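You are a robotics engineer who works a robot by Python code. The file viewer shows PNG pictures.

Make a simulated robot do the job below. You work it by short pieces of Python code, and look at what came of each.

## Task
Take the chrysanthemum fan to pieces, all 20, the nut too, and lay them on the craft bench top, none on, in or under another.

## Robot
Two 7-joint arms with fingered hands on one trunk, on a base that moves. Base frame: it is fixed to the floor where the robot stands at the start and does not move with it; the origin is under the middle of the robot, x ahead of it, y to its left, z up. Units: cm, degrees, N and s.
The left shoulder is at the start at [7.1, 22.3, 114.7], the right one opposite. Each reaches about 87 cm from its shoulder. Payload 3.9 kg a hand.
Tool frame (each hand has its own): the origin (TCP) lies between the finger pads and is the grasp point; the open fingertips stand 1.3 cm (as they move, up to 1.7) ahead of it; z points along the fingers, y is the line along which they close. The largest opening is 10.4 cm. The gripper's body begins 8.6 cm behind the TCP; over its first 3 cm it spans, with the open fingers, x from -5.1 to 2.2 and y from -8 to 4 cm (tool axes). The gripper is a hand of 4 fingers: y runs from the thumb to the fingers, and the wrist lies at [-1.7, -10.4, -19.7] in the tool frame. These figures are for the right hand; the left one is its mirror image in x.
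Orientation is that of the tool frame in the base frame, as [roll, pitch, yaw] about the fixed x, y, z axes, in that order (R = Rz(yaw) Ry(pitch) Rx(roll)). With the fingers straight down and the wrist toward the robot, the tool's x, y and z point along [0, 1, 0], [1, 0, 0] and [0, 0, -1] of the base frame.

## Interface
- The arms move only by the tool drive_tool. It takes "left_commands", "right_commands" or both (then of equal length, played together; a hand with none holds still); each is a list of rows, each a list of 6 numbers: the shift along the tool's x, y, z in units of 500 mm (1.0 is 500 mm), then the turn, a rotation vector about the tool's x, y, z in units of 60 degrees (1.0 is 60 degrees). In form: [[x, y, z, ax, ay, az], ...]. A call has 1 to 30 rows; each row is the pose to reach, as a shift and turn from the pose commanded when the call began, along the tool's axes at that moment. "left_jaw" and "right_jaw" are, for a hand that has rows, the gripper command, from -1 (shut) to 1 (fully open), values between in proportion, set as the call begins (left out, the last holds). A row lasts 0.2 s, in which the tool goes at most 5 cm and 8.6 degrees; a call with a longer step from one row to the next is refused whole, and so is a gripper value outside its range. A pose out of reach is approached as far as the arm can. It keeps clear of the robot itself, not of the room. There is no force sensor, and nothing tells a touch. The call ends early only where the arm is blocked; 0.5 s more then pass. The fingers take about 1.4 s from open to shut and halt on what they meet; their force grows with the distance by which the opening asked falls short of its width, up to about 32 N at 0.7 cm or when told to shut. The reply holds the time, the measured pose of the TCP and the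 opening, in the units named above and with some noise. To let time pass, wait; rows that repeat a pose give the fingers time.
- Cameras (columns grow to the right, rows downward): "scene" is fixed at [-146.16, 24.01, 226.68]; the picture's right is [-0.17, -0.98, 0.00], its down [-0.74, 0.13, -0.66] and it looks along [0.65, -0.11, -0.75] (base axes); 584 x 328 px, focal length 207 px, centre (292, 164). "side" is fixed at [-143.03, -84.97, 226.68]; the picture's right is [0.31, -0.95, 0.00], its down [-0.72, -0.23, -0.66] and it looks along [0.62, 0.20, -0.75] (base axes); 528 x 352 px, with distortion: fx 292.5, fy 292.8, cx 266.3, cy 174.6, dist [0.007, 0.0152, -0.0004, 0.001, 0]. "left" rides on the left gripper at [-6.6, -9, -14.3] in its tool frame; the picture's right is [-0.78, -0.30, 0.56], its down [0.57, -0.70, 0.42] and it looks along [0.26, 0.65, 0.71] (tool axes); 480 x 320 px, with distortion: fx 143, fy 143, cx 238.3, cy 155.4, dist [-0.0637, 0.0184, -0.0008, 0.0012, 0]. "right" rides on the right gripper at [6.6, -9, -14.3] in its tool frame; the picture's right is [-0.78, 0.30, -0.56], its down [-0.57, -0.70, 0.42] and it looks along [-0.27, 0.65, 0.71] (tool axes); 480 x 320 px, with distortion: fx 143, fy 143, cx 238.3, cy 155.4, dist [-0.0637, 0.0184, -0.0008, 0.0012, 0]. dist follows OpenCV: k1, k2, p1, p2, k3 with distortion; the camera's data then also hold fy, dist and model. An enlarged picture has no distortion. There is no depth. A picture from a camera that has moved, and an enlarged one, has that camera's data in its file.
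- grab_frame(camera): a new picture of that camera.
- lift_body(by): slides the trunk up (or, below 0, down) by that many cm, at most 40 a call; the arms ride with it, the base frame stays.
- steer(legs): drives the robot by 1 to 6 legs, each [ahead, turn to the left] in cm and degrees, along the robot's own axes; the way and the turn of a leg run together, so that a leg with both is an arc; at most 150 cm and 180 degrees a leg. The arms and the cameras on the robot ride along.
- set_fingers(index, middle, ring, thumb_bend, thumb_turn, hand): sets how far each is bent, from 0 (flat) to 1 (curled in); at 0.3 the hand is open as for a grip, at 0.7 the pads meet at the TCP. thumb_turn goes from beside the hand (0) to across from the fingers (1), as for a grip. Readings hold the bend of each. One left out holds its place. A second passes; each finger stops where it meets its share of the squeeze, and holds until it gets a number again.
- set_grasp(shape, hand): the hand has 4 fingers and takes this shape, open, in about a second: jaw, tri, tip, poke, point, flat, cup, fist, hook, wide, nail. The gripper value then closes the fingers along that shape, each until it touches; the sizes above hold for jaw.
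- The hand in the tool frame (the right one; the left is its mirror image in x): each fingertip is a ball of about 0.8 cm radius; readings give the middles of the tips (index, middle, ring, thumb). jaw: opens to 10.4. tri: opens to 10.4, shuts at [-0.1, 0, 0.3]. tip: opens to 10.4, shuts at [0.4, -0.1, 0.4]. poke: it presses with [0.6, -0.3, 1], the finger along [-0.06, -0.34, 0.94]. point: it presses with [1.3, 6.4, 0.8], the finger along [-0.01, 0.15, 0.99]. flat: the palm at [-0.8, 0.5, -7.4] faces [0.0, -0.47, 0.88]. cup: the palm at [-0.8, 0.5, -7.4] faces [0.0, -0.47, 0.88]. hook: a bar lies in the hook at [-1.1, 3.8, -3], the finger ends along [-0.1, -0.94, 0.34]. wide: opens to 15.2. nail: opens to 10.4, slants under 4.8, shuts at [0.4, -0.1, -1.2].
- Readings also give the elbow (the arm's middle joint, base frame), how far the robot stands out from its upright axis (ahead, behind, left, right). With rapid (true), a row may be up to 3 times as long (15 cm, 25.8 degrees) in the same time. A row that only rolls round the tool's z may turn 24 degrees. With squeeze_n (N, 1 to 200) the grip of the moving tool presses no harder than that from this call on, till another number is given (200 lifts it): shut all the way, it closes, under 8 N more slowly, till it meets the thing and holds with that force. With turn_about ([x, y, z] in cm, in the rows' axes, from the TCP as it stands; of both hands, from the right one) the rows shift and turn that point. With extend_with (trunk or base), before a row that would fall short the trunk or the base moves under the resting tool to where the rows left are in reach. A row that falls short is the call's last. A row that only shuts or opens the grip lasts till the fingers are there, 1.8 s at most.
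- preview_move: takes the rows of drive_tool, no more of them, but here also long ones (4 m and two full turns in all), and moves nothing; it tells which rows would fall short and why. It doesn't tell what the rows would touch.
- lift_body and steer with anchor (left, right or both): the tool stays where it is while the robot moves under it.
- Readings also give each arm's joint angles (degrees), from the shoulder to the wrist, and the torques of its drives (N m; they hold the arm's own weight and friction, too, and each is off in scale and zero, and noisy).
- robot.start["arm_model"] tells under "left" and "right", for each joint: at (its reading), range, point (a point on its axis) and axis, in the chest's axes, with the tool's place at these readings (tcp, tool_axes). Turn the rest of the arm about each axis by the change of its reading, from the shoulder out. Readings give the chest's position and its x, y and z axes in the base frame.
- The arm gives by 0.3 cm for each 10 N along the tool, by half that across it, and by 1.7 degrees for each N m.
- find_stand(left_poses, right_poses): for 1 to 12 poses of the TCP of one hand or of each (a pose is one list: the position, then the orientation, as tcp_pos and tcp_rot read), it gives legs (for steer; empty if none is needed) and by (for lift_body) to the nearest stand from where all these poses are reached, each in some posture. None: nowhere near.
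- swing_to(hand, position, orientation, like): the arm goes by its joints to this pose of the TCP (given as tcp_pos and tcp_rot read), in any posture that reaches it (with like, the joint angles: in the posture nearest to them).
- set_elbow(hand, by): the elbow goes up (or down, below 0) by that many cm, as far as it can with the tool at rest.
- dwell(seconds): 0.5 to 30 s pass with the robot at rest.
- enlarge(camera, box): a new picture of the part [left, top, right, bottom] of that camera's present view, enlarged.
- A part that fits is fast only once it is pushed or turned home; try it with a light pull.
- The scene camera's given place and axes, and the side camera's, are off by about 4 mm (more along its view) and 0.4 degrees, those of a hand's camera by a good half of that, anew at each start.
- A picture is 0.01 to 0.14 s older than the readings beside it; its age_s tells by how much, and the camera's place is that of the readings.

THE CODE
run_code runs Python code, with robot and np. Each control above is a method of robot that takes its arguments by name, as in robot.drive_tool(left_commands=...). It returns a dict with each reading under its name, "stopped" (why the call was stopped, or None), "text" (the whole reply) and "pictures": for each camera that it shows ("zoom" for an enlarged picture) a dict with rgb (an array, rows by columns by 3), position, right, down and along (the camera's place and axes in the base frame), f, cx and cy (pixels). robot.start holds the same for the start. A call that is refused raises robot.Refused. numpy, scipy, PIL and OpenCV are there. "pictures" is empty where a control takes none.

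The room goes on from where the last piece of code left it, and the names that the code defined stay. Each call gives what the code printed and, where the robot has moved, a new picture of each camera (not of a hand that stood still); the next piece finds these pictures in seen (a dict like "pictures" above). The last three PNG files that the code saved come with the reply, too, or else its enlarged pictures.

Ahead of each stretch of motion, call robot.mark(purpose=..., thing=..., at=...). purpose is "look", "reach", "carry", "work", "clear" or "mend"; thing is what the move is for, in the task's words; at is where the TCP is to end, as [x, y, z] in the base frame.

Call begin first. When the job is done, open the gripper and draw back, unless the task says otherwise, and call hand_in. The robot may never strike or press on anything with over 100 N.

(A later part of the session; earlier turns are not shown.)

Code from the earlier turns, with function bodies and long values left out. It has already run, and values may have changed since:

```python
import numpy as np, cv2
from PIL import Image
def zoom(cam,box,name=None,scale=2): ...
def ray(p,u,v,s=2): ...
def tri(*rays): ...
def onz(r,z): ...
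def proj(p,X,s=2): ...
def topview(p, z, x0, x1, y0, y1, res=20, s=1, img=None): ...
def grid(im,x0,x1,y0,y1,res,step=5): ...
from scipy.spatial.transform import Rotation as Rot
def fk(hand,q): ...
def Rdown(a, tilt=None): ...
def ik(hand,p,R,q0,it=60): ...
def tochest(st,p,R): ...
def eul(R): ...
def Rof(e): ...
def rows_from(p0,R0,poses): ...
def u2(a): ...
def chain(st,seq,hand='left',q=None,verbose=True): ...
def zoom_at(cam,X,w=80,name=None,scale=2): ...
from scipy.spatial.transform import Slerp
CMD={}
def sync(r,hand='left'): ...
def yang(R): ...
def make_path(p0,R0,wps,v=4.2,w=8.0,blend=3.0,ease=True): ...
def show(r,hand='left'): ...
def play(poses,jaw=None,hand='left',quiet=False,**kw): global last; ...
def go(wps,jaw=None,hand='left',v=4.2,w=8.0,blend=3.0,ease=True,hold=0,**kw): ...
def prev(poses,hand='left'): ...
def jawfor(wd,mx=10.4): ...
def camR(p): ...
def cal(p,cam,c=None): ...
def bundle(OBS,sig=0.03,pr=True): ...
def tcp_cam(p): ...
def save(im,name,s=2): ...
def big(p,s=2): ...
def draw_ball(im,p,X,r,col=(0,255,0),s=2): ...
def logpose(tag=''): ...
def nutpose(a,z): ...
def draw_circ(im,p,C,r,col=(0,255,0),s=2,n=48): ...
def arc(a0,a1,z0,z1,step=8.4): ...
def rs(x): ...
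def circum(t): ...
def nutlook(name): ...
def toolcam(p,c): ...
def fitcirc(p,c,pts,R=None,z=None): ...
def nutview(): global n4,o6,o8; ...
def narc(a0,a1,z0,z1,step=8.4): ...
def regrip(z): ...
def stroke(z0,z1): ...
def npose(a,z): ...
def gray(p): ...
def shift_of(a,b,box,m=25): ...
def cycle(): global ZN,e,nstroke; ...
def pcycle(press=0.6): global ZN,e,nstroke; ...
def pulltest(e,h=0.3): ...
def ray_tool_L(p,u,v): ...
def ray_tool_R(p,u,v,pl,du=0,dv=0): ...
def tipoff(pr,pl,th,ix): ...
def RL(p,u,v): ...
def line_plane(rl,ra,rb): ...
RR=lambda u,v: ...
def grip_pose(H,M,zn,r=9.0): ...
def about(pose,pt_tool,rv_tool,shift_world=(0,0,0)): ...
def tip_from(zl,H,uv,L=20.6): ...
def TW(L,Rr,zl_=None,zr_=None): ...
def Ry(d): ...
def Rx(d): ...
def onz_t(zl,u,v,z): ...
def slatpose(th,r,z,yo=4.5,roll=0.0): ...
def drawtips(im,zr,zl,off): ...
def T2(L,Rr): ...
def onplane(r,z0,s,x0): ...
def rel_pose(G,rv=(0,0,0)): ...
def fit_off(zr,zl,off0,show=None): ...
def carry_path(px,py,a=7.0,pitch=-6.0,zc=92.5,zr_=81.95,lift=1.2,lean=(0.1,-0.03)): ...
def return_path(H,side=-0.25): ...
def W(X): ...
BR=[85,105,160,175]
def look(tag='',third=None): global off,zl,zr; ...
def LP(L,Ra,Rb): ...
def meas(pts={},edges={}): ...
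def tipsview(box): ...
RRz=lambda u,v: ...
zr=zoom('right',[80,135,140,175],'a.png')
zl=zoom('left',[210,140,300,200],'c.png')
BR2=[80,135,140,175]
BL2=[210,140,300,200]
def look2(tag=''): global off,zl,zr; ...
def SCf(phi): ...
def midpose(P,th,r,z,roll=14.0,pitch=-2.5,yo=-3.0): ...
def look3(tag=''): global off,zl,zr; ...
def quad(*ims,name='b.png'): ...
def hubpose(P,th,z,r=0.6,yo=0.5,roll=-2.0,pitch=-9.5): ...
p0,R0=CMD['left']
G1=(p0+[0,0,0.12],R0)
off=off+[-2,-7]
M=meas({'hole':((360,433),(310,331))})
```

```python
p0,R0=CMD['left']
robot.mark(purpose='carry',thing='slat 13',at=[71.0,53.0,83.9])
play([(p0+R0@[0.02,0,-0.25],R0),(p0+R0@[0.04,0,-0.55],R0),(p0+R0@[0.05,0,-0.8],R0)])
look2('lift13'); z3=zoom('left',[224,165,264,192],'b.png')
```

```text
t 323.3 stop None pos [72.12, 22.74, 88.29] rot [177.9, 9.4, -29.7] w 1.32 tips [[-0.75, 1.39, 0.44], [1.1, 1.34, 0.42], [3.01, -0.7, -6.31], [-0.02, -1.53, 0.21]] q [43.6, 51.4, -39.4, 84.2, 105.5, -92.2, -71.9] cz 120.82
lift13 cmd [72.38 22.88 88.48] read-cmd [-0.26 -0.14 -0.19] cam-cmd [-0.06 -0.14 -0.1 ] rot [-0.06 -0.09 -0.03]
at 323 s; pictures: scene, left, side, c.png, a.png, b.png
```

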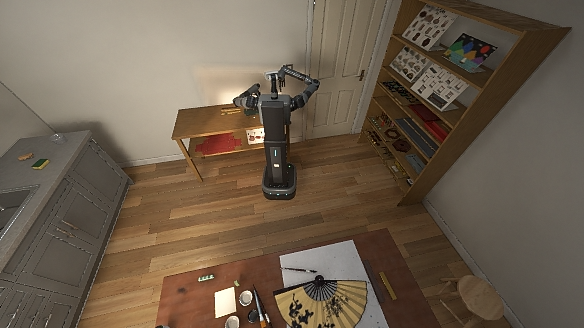

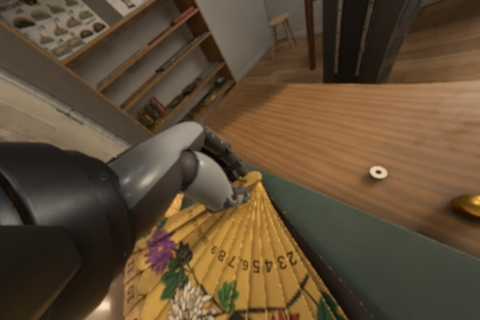

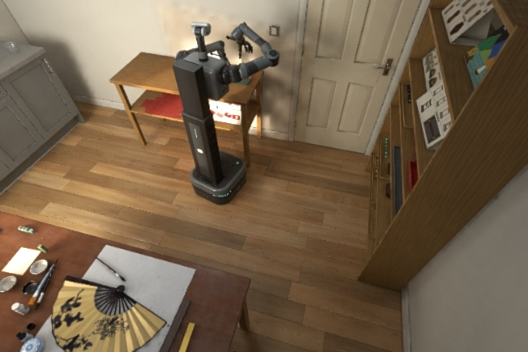

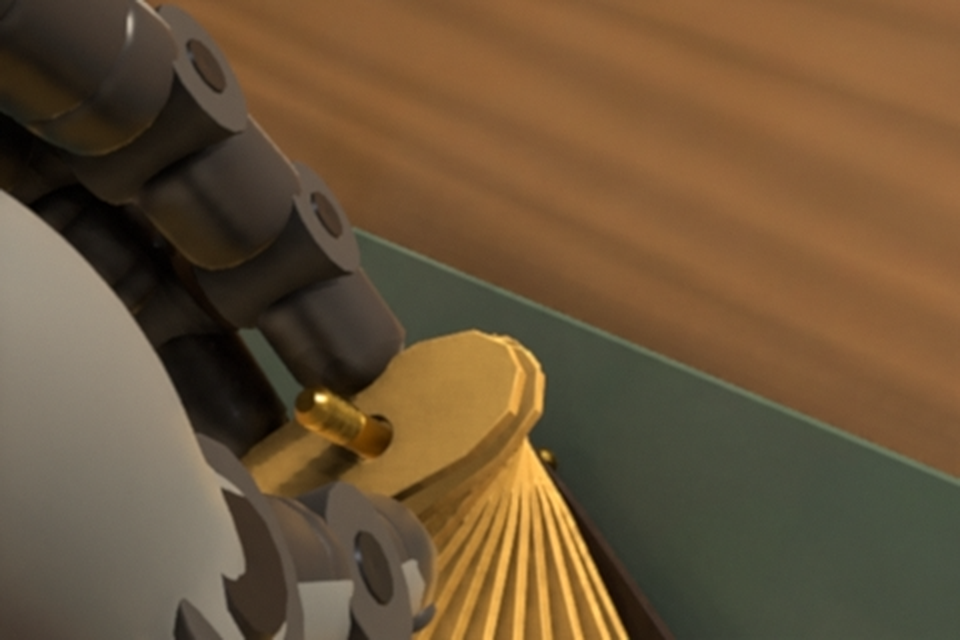

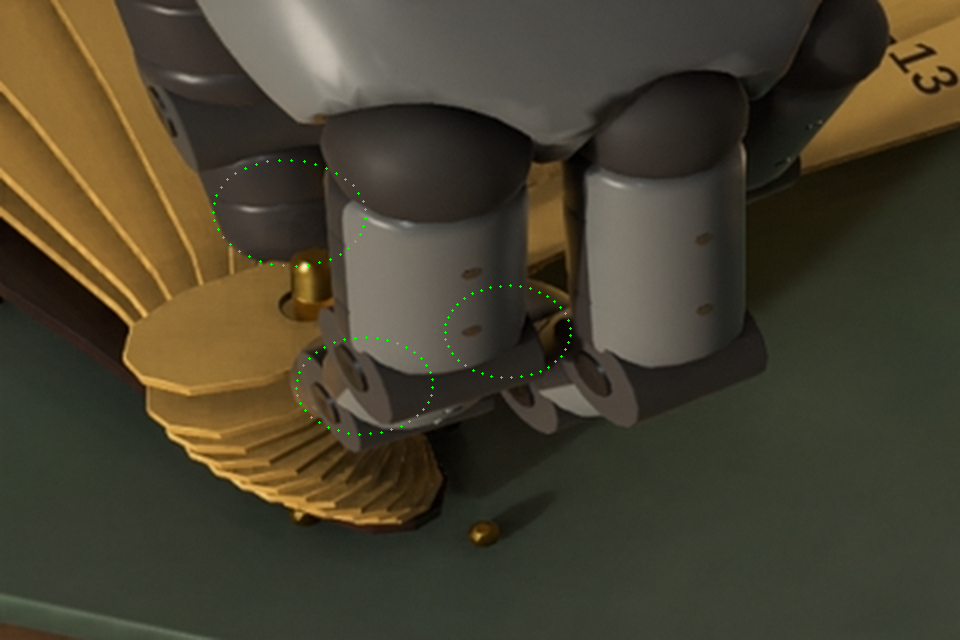

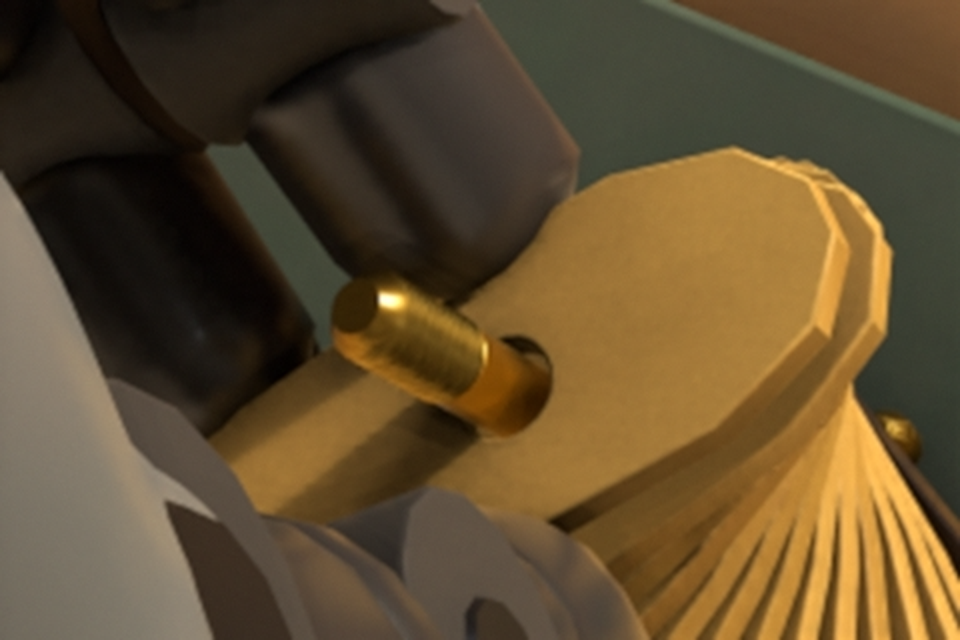

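```python
P0=(CMD['left'][0].copy(),CMD['left'][1].copy()); R0=P0[1]; HO=np.array([-0.55,0,0.55])
ps=[about(P0,HO,[0,r,0],R0@np.array([x,y,-h])) for r,x,y,h in [(1,0.08,-0.02,0.2),(2,0.15,-0.03,0.5),(2,0.18,-0.03,0.9)]]
play(ps)
look2('lift13b'); z3=zoom('left',[224,165,264,192],'b.png')
```

```text
t 324.2 stop None pos [72.55, 22.57, 89.13] rot [178.1, 7.6, -29.6] w 1.29 tips [[-0.75, 1.39, 0.44], [1.1, 1.34, 0.42], [3.11, -0.48, -6.4], [-0.06, -1.5, 0.14]] q [43.3, 52.3, -38.4, 86.0, 105.5, -91.4, -71.9] cz 120.72
lift13b cmd [72.68 22.78 89.35] read-cmd [-0.13 -0.21 -0.22] cam-cmd [-0.08 -0.02 -0.29] rot [ 0.15  0.12 -0.26]
at 324 s; pictures: scene, left, side, c.png, a.png, b.png
```

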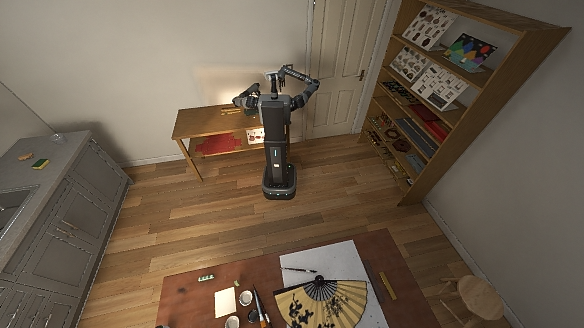

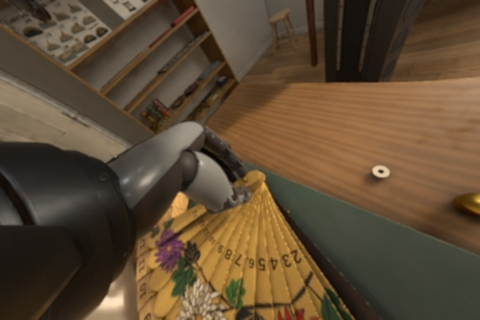

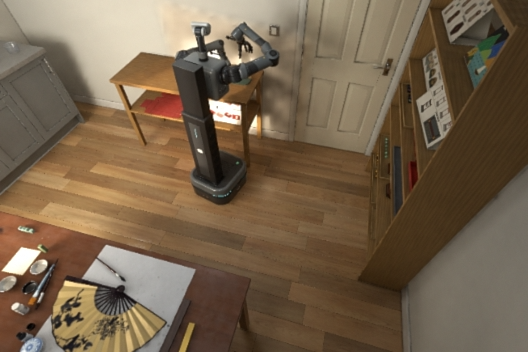

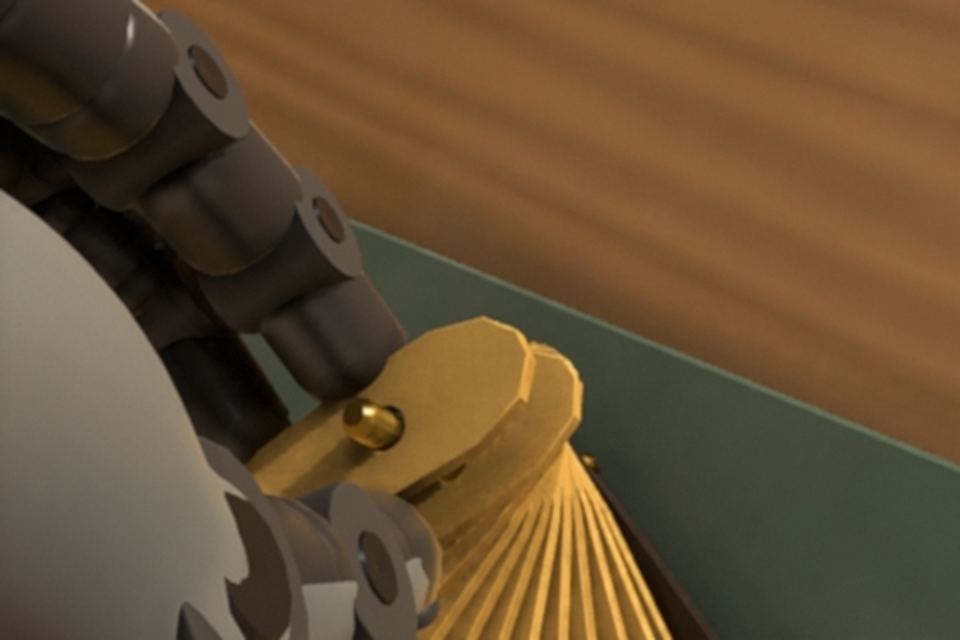

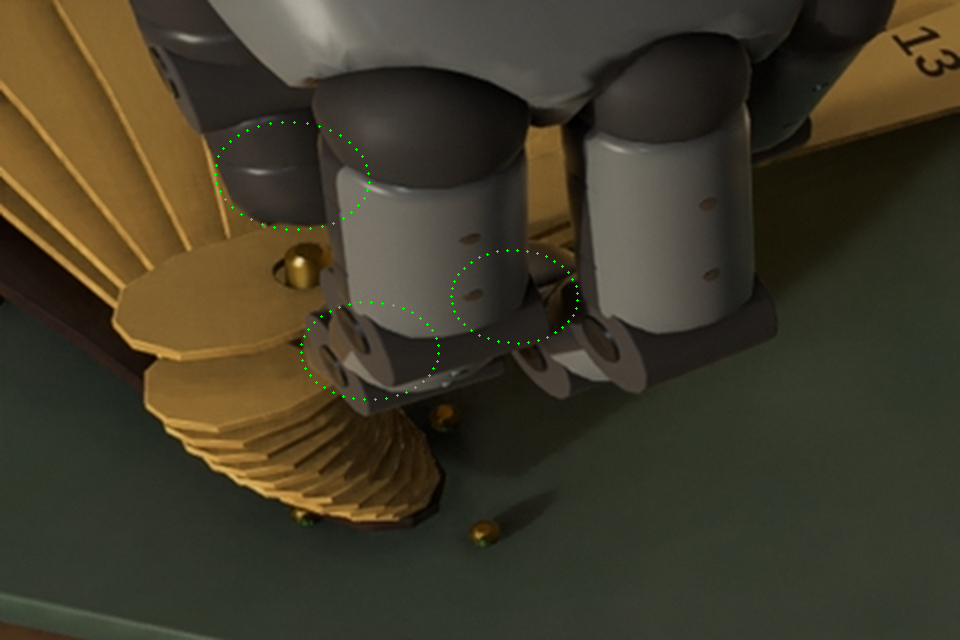

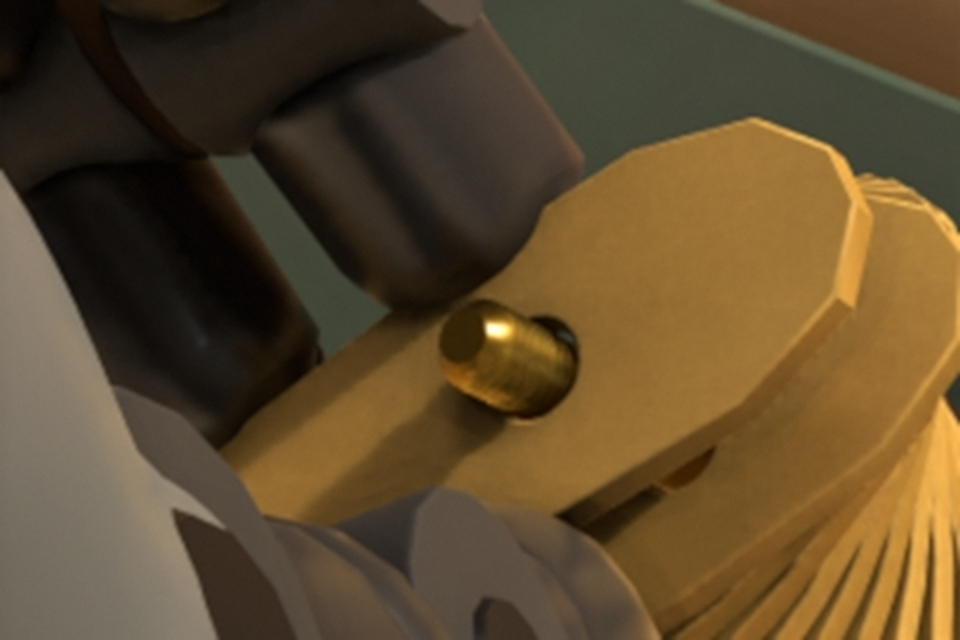

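```python
P0=(CMD['left'][0].copy(),CMD['left'][1].copy()); R0=P0[1]; ex=np.r_[u2(-30),0]
ps=[about(P0,HO,[0,r,0],x*ex+[0,0,h]) for r,x,h in [(0,0.04,0.35),(1,0.07,0.75),(2.5,0.0,1.2),(4.5,-0.25,1.8),(6.5,-0.45,2.4)]]
play(ps,jaw=-1,squeeze_n=10)
zr=zoom('right',BR2,'a.png'); zl=zoom('left',[130,150,310,270],'c.png'); zb=zoom('right',[85,105,175,175],'b.png')
```

```text
t 325.7 stop None pos [72.16, 22.87, 91.67] rot [177.9, 0.8, -29.6] w 1.16 tips [[-0.82, 1.2, 0.35], [1.07, 1.21, 0.39], [2.97, -0.36, -6.44], [0.08, -1.48, 0.19]] q [40.1, 58.4, -35.1, 95.2, 107.2, -86.5, -72.4] cz 120.71
at 326 s; pictures: scene, left, side, a.png, c.png, b.png
```

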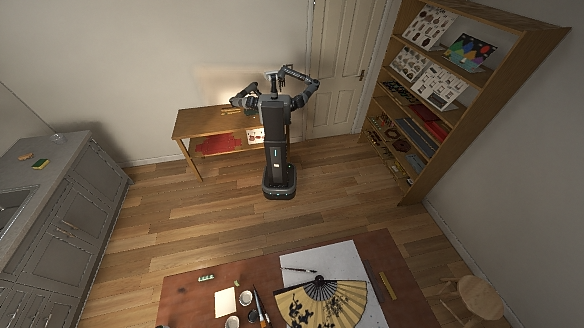

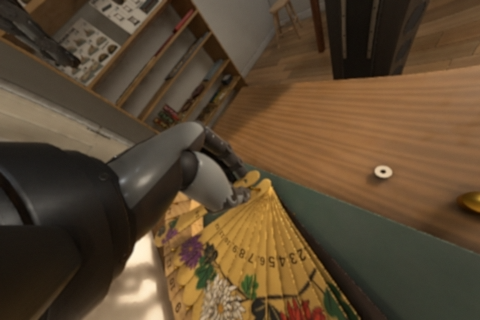

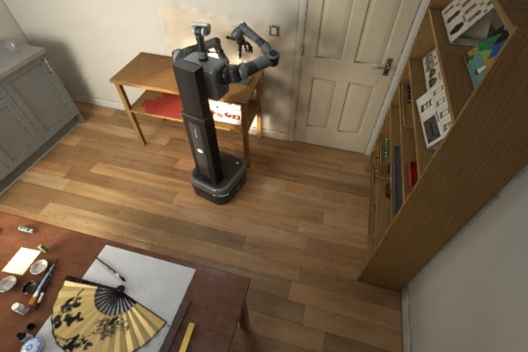

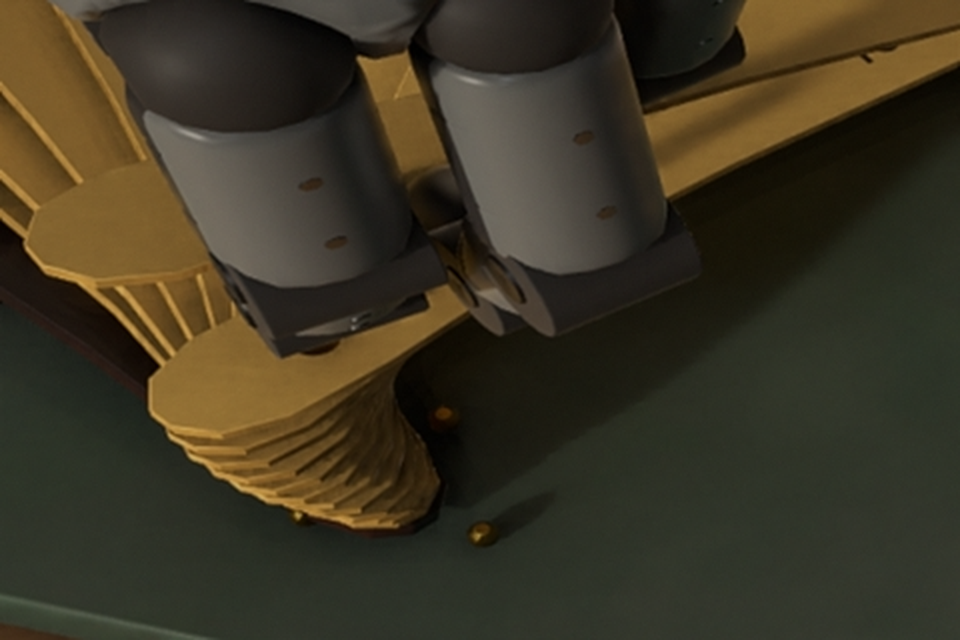

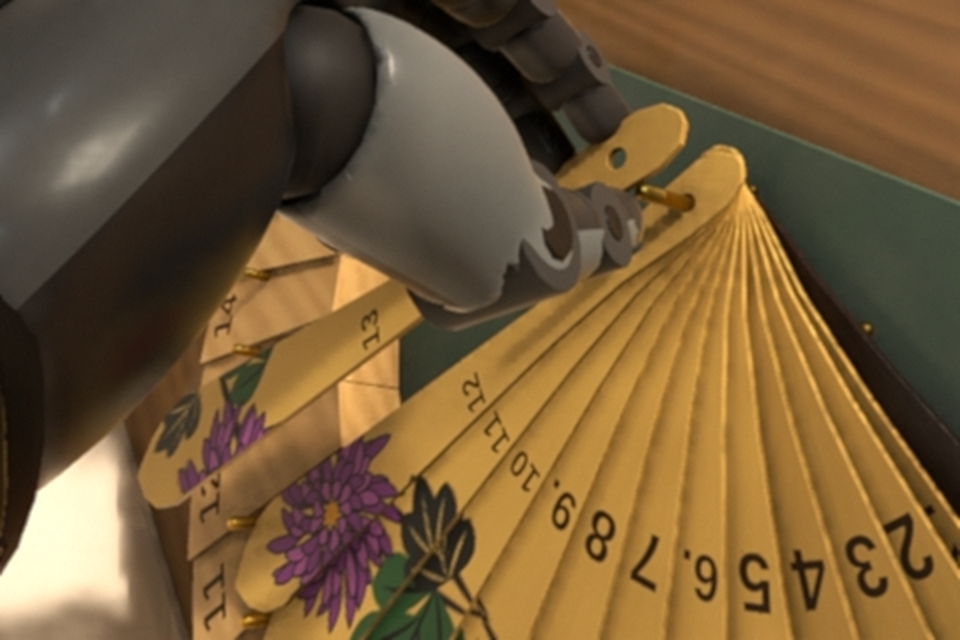

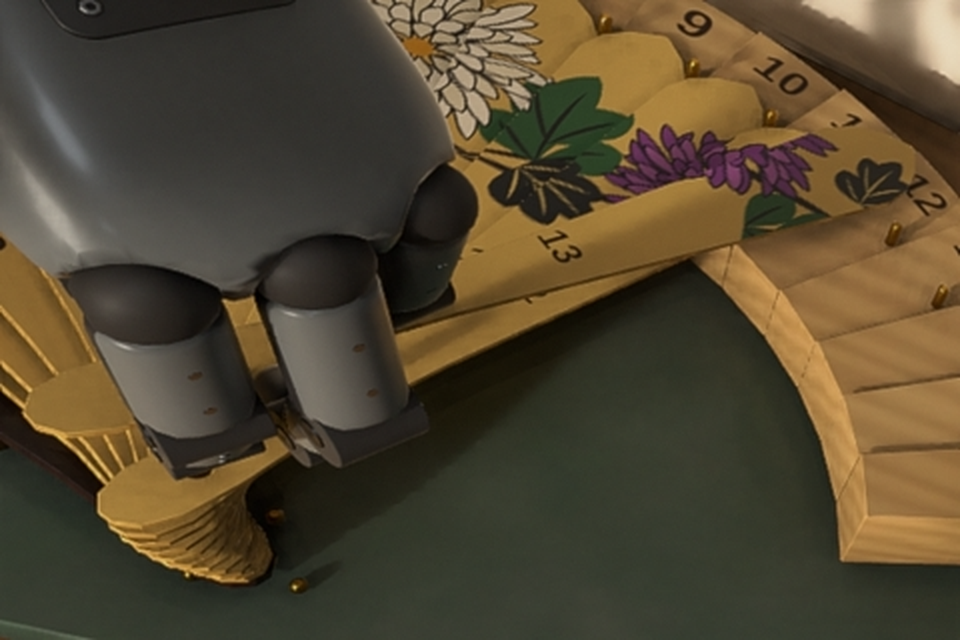

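```python
def attitude(zl,hole_uv,tip_uv,zh=0.5):
    Hh=onz_t(zl,*hole_uv,zh); Tp=tip_from(zl,Hh,tip_uv); e=(Tp-Hh)/20.6
    yw,pt=np.degrees(np.arctan2(e[1],e[0])),np.degrees(np.arcsin(e[2])); print('hole',Hh,'tip',Tp.round(2),'yaw',round(yw,1),'tip down',round(pt,1)); return Hh,yw,pt
Hh,yw,pt=attitude(zl,(617,157),(146,493))
def carry_hub(px,py,th=92.5,yw=0.0,pt=0.0,zc=94.0,name=''):
    p0,R0=CMD['left']; a0=yang(R0); a=th-90+yw
    pp=np.array([px,py,83.9]); Rp=Rdown(a)@Ry(pt-1.5); Rc_=lambda aa: Rdown(aa)@Ry(pt+1)
    d=pp[:2]-p0[:2]; L=np.linalg.norm(d); e=d/L
    wps=[(np.r_[p0[:2]+e*4.0,max(zc,p0[2]+1.5)],Rc_(a0+0.15*(a-a0)),2.6),(np.r_[pp[:2]-e*4.0,89.5],Rc_(a-0.04*(a-a0)),4.3),(pp+[0,0,1.6],Rp,2.6),(pp,Rp,0.8)]
    ps=make_path(p0,R0,wps,blend=2.5,w=7.8); t=prev(ps); assert 'every row' in t,t
    tips=np.array([p+R@[20,0,0.5+20*np.sin(np.radians(pt))] for p,R in ps]); print(len(ps),'tip max x',tips[:,0].max().round(1),'tip z',tips[::3,2].round(1))
    return ps
ps=carry_hub(70.8,53.2,th=94,yw=yw,pt=pt)
robot.mark(purpose='carry',thing='slat 13',at=[70.8,53.2,83.9])
play(ps)
robot.mark(purpose='clear',thing='slat 13',at=[70.8,53.2,86.5])
play([CMD['left']],jaw=jawfor(3.6),quiet=True)
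zl=zoom('left',[100,110,340,270],'b.png'); zr=zoom('right',BR,'a.png')
```

```text
hole [-0.77 -0.15  0.5 ] tip [19.8  -0.4   1.56] yaw -0.7 tip down 2.9
21 tip max x 92.0 tip z [90.8 93.5 92.5 91.4 90.4 88.9 84. ]
t 330.2 stop None pos [70.82, 53.09, 83.8] rot [180.0, -1.5, 92.7] w 1.06 tips [[-0.82, 1.2, 0.35], [1.07, 1.21, 0.39], [2.97, -0.36, -6.44], [-0.05, -1.47, 0.24]] q [-5.6, 105.7, -44.3, 111.5, 14.7, -19.0, 96.1] cz 120.89
at 332 s; pictures: scene, left, side, b.png, a.png
```

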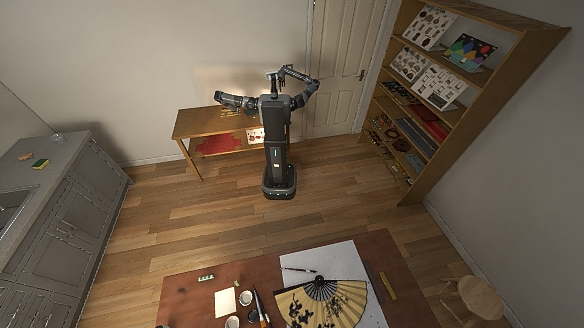

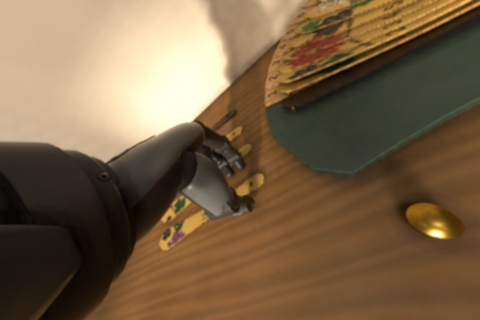

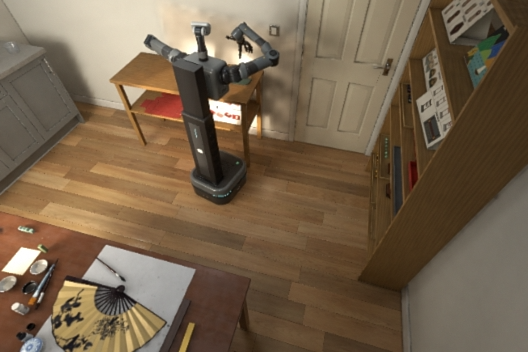

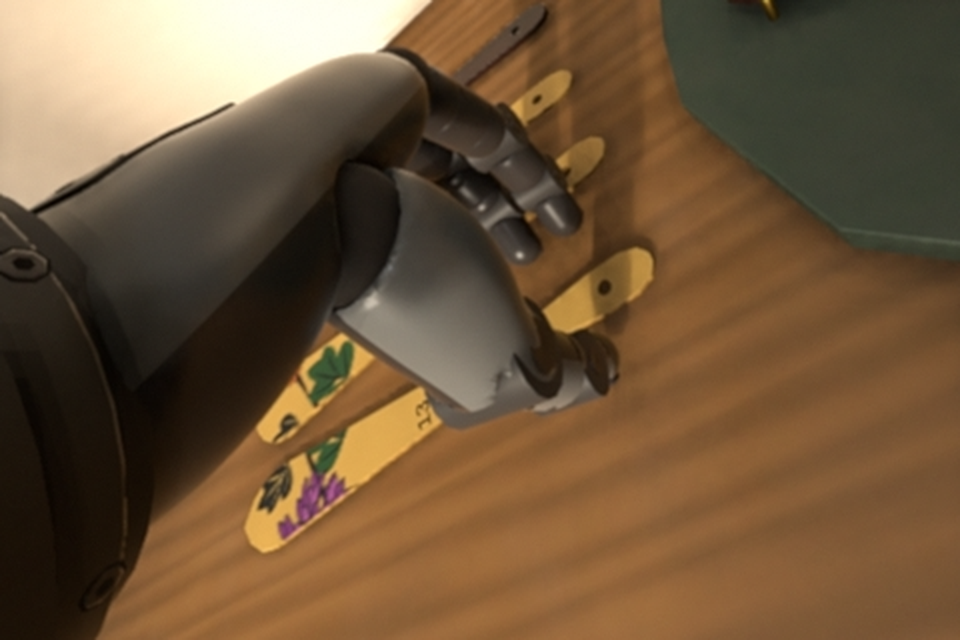

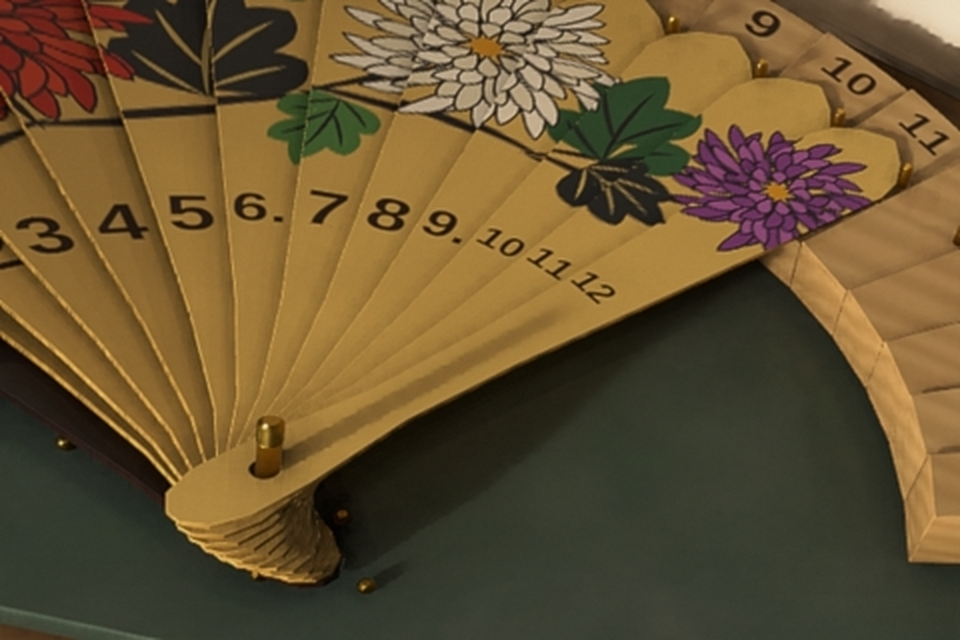

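```python
from scipy.ndimage import map_coordinates, gaussian_filter
THB=np.array([0.0,-2.58,0.27])
def circle_px(cc,X,r,n=72):
    d=np.array(X)-cc['position']; d/=np.linalg.norm(d); a=np.cross(d,[0.3,0.5,0.8]); a/=np.linalg.norm(a); b=np.cross(d,a)
    return np.array([proj(cc,np.array(X)+r*(a*np.cos(t)+b*np.sin(t))) for t in np.linspace(0,2*np.pi,n,endpoint=False)])
def autooff(X=None):
    pc,Rc=tcp_cam(zl); cc=cal(zr,'right'); X=pc+Rc@(THB if X is None else X)
    P=circle_px(cc,X,0.8); c=P.mean(0); N=(P-c)/np.linalg.norm(P-c,axis=1)[:,None]
    dirv=proj(cc,X+Rc@np.array([-0.25,0.55,0.6]))-proj(cc,X); dirv/=np.linalg.norm(dirv)
    m=N@dirv>0.1; P=P[m]; N=N[m]
    g=np.array(Image.fromarray(zr['rgb']).resize((960,640),Image.LANCZOS)).astype(float); g=gaussian_filter(g[...,0]-g[...,2],1.0)
    o0=np.array([-3,12])*zr['f']/575; best=(-1e9,None)
    for du in np.arange(-20,20.1,1):
        for dv in np.arange(-20,20.1,1):
            Q=P+o0+[du,dv]; A=Q+3*N; B=Q-3*N
            s=np.clip(map_coordinates(g,[A[:,1],A[:,0]],order=1)-map_coordinates(g,[B[:,1],B[:,0]],order=1),0,60).mean()
            if s>best[0]: best=(s,(du,dv))
    print('offset fit',best); return o0+best[1]
def look2(tag='',fit=False):
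    global zr,zl,off
    logpose(tag); zr=zoom('right',BR2,'a.png'); zl=zoom('left',BL2,'c.png'); off=np.array([-3,12])*zr['f']/575
    if fit:
        off=autooff()
        im=np.array(Image.open('a.png')); pc,Rc=tcp_cam(zl); cc=dict(cal(zr,'right')); cc['cx']+=off[0]/2; cc['cy']+=off[1]/2
        draw_ball(im,cc,pc+Rc@THB,0.8); Image.fromarray(im).save('a.png')
def RW(p,u,v,z):
    k=p['f']/575; return onz(ray(cal(p,'right'),u+3*k,v-12*k),z)
def return_hub(G,zc=92.0):
    p0,R0=CMD['left']; a0=yang(R0); a1=yang(G[1]); d=G[0][:2]-p0[:2]; L=np.linalg.norm(d); e=d/L
    sl=Slerp([0,1],Rot.from_matrix([R0,G[1]])); Rr=lambda t: sl([t]).as_matrix()[0]
    zc=max(zc,91.6)
    wps=[(p0+[0,0,2.4],R0,1.6),(np.r_[p0[:2]+e*7.0,zc-1.5],Rr(0.2),4.4),(np.r_[G[0][:2]-e*1.0+[0.3,-0.1],zc],Rr(0.97),4.4),(G[0]+[0.1,-0.03,1.2],G[1],1.6),(G[0],G[1],0.45)]
    ps=make_path(p0,R0,wps,blend=2.0); t=prev(ps); assert 'every row' in t,t
    return ps
h=RW(zr,265,469,86.95); tp=RW(zr,893,150,86.0); th=np.degrees(np.arctan2(tp[1]-h[1],tp[0]-h[0])); print(h,tp,th,np.linalg.norm(tp-h))
print('13 was',RW(zr,264,464,87.2))
```

```text
[71.74 23.18 86.95] [91.23 15.61 86.  ] -21.226384554353974 20.930062111709088
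13 was [71.77 23.18 87.2 ]
at 332 s; pictures: none, as the robot has not moved
```

```python
z1=zoom('right',BR2,'a.png'); z2=zoom('right',[0,60,240,220],'b.png'); z3=zoom('scene',[270,40,400,127],'c.png')
print(z1['f'],z2['f'])
```

```text
1030.1 271.8
at 332 s; pictures: a.png, b.png, c.png
```

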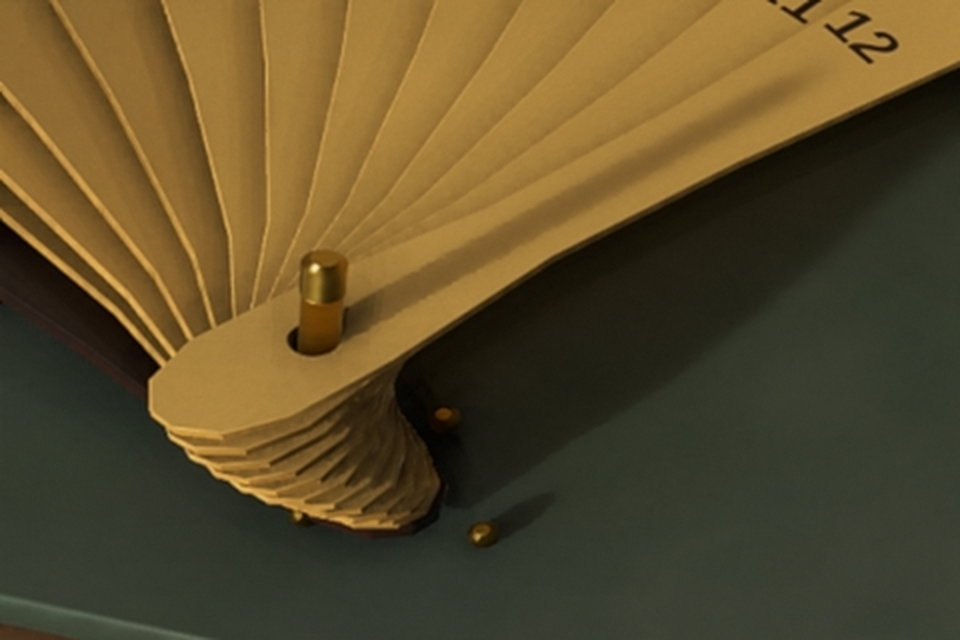

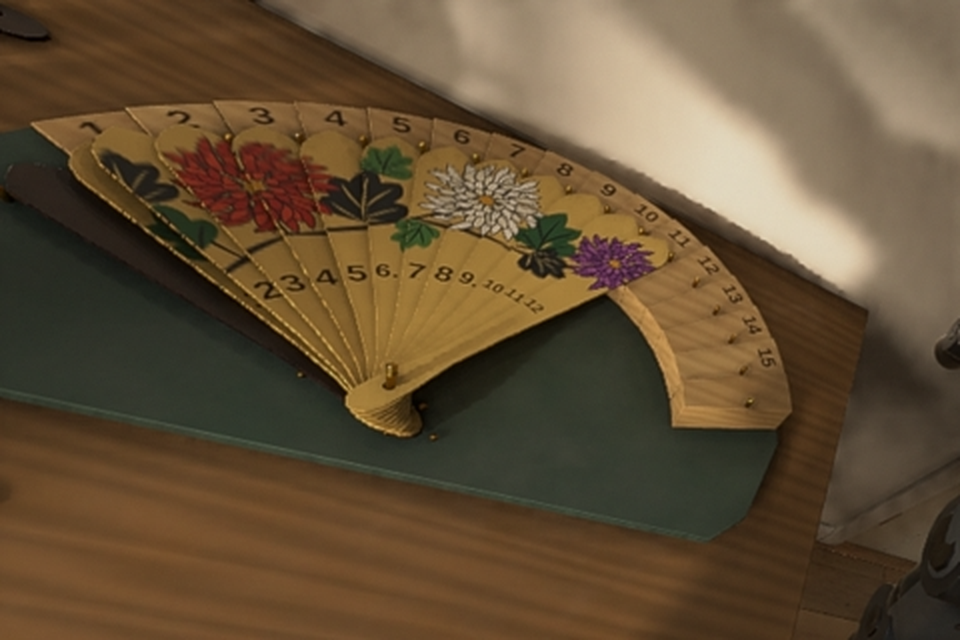

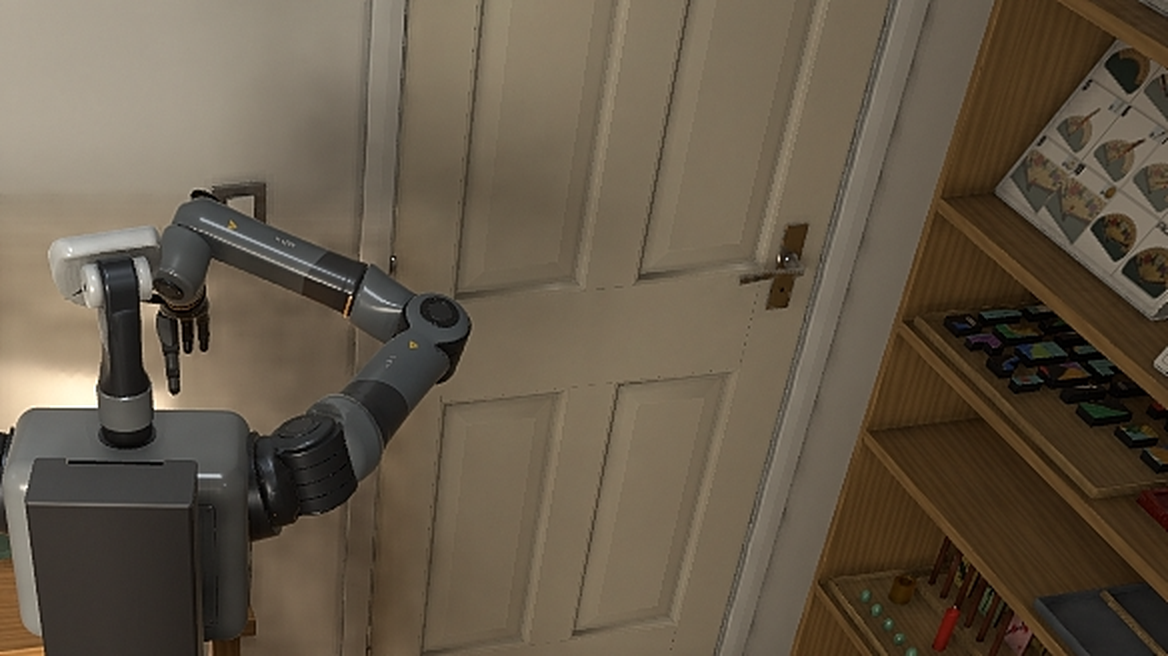

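```python
print(RW(z1,315,338,87.0), RW(z1,323,260,89.25))
P=np.array([71.7,23.3]); th=-21.0; z=86.97
G=hubpose(P,th,z); ps=return_hub(G)
robot.mark(purpose='reach',thing='slat 12',at=G[0].round(1).tolist())
play(ps); look2('s12',fit=True)
```

```text
[71.75 23.17 87.  ] [72.09 22.96 89.25]
t 337.2 stop None pos [72.28, 22.83, 87.25] rot [178.0, 9.6, -20.9] w 3.66 tips [[-0.87, 2.46, 0.4], [1.17, 2.62, 0.35], [3.05, -0.74, -5.38], [0.07, -2.69, 0.28]] q [39.7, 53.2, -37.6, 87.4, 104.2, -86.2, -65.7] cz 120.88
s12 cmd [72.33 23.03 87.46] read-cmd [-0.05 -0.2  -0.21] cam-cmd [-0.05 -0.14 -0.13] rot [ 0.08 -0.04 -0.2 ]
offset fit (np.float64(25.321966660670075), (np.float64(-5.0), np.float64(-6.0)))
at 337 s; pictures: scene, left, side, c.png, a.png
```

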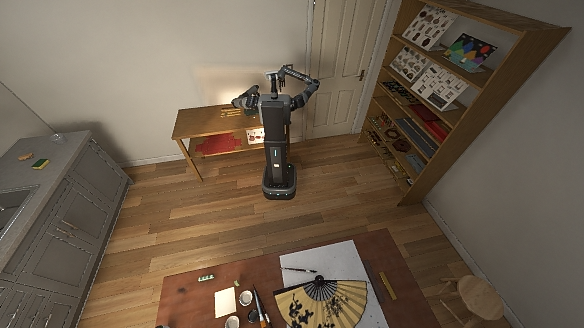

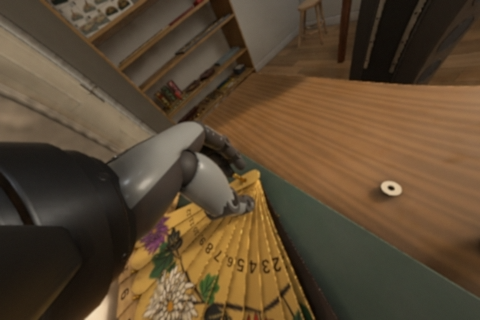

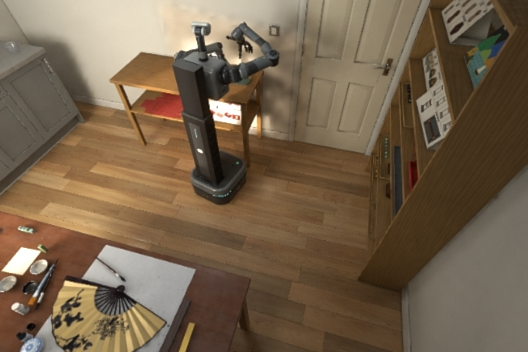

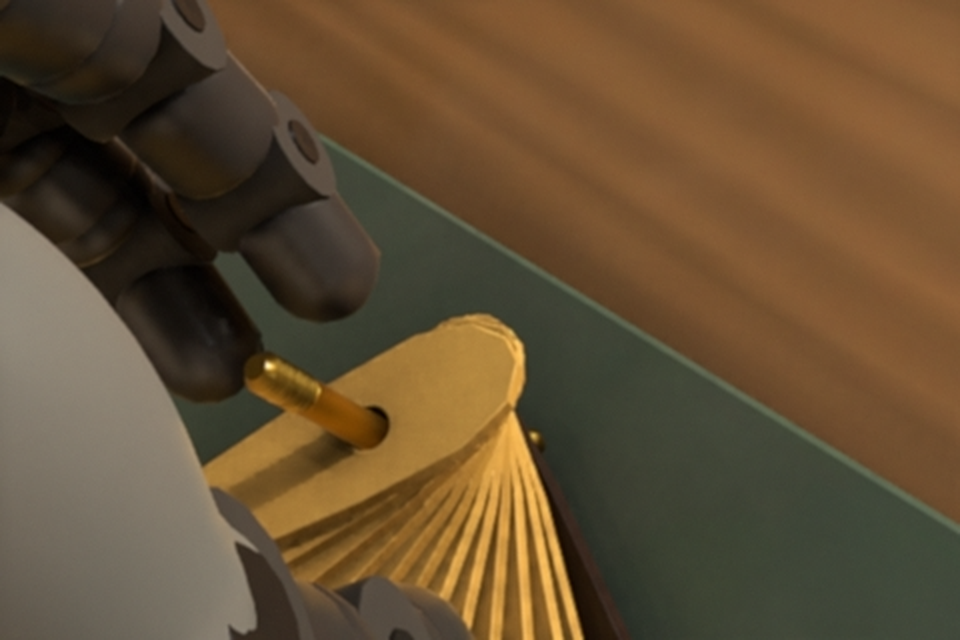

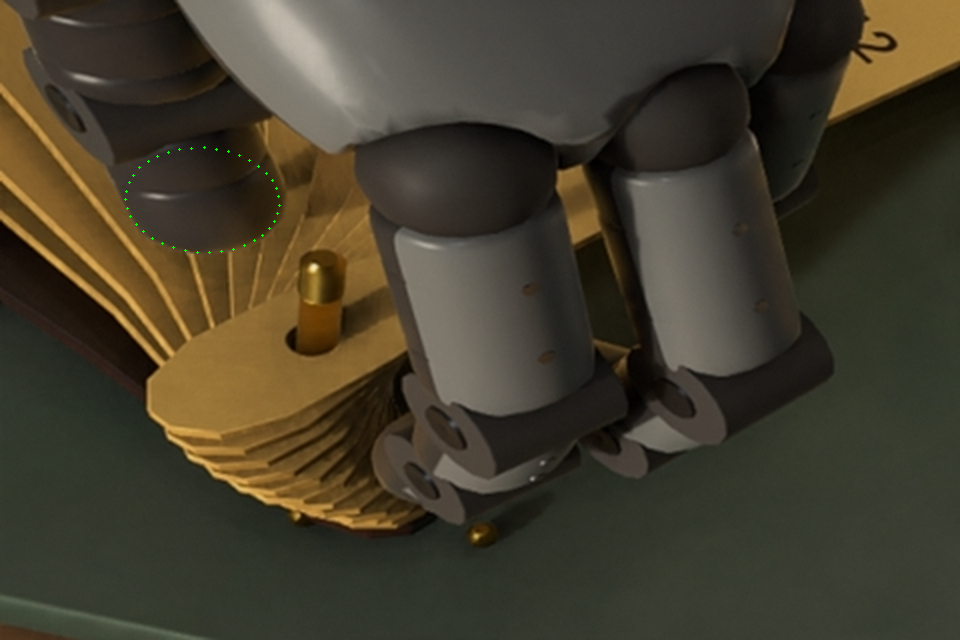

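```python
m=meas({'hole':((366,427),(312,339)),'top':((261,370),(322,260))})
print(off)
```

```text
hole [-0.61  0.03  0.49] [0.06, 0.06] [71.67 23.23 87.08]
top [-0.52  0.08 -1.6 ] [0.09, 0.09] [72.09 23.1  89.13]
[-10.37443478  15.49773913]
at 337 s; pictures: none, as the robot has not moved
```

```python
play([CMD['left']],jaw=-1,squeeze_n=6)
p0,R0=CMD['left']; ax=(m['top']-m['hole']); ax=R0@ax/np.linalg.norm(ax); print(ax)
robot.mark(purpose='work',thing='slat 12 off the post',at=(p0+ax*0.9).round(1).tolist())
play([(p0+ax*s,R0) for s in (0.25,0.55,0.9)]); look2('s12 up')
```

```text
t 338.7 stop None pos [72.26, 22.81, 87.27] rot [178.0, 9.5, -20.8] w 1.62 tips [[-0.84, 1.46, 0.28], [1.01, 1.24, 0.42], [3.01, -0.71, -5.7], [0.02, -1.53, 0.28]] q [39.7, 53.1, -37.7, 87.4, 104.2, -86.2, -65.7] cz 120.88
[ 0.19802127 -0.06231764  0.97821475]
t 339.9 stop None pos [72.19, 22.74, 88.26] rot [178.0, 9.5, -20.8] w 1.18 tips [[-0.76, 1.39, 0.28], [1.09, 1.19, 0.38], [3.03, -0.56, -6.42], [0.04, -1.37, 0.34]] q [40.3, 53.5, -37.2, 87.9, 104.6, -86.8, -64.9] cz 120.88
s12 up cmd [72.51 22.98 88.34] read-cmd [-0.32 -0.24 -0.08] cam-cmd [-0.15 -0.13 -0.1 ] rot [-0.05  0.02 -0.41]
at 340 s; pictures: scene, left, side, a.png, c.png
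```

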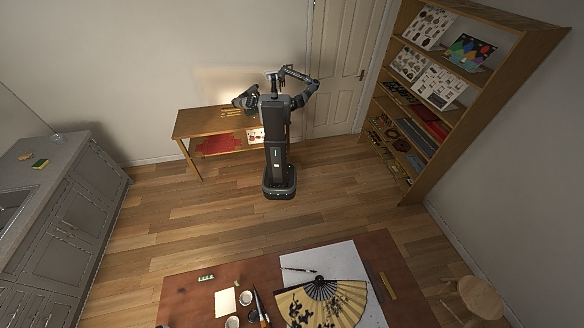

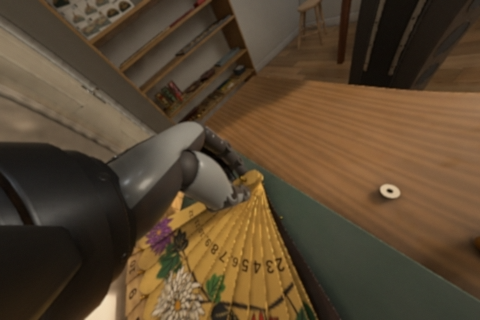

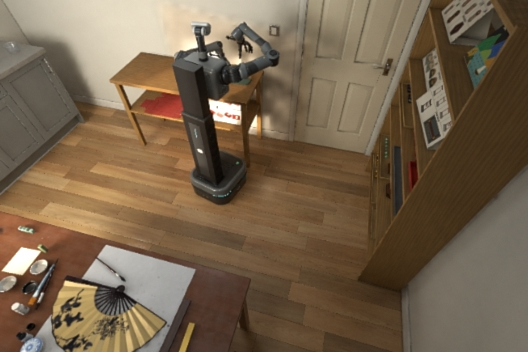

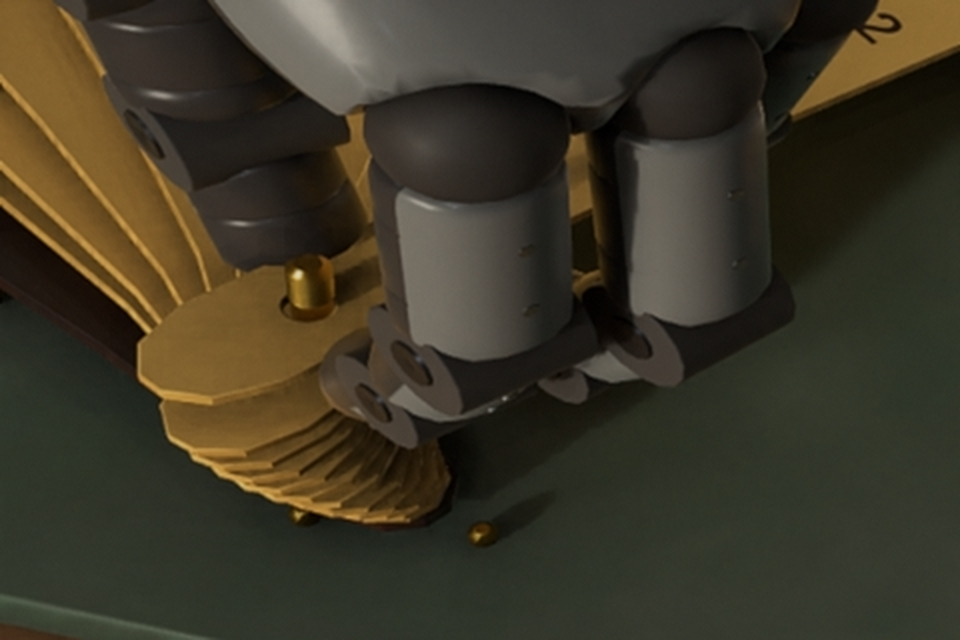

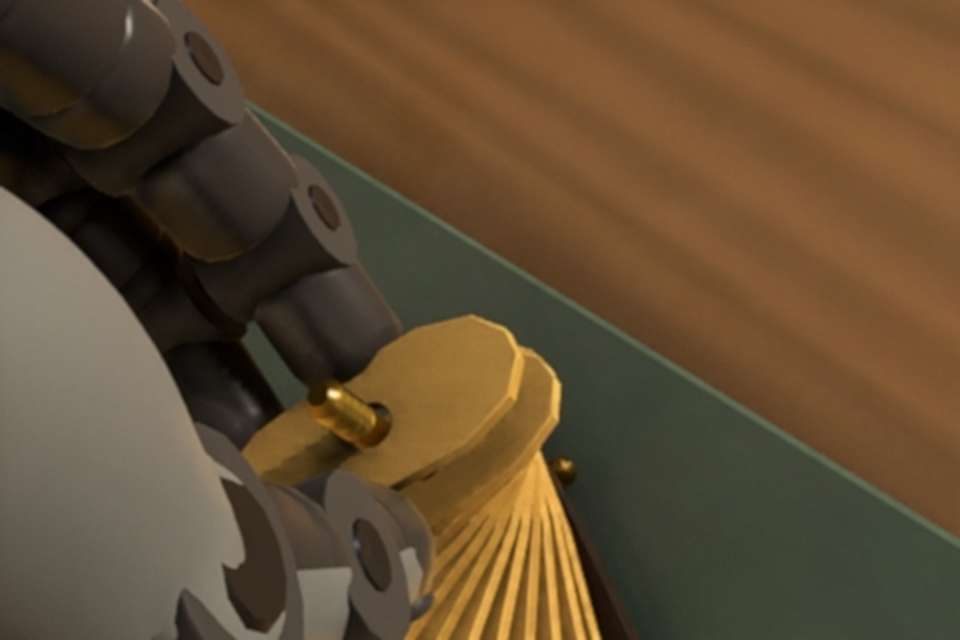

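```python
p0,R0=CMD['left']; e=np.r_[u2(-22),0]
play([(p0+e*a+[0,0,b],R0) for a,b in ((0.12,0.05),(0.22,0.18),(0.3,0.38),(0.35,0.6))]); look2('s12 thread')
```

```text
t 341.1 stop None pos [72.6, 22.61, 88.86] rot [178.0, 9.6, -21.0] w 1.02 tips [[-0.77, 1.28, 0.34], [1.09, 1.19, 0.38], [2.98, -0.59, -6.29], [-0.12, -1.41, 0.33]] q [40.9, 53.3, -37.0, 87.6, 104.8, -87.4, -64.5] cz 120.88
s12 thread cmd [72.83 22.85 88.94] read-cmd [-0.23 -0.24 -0.08] cam-cmd [-0.17 -0.17 -0.05] rot [ 0.07  0.1  -0.45]
at 341 s; pictures: scene, left, side, a.png, c.png
```

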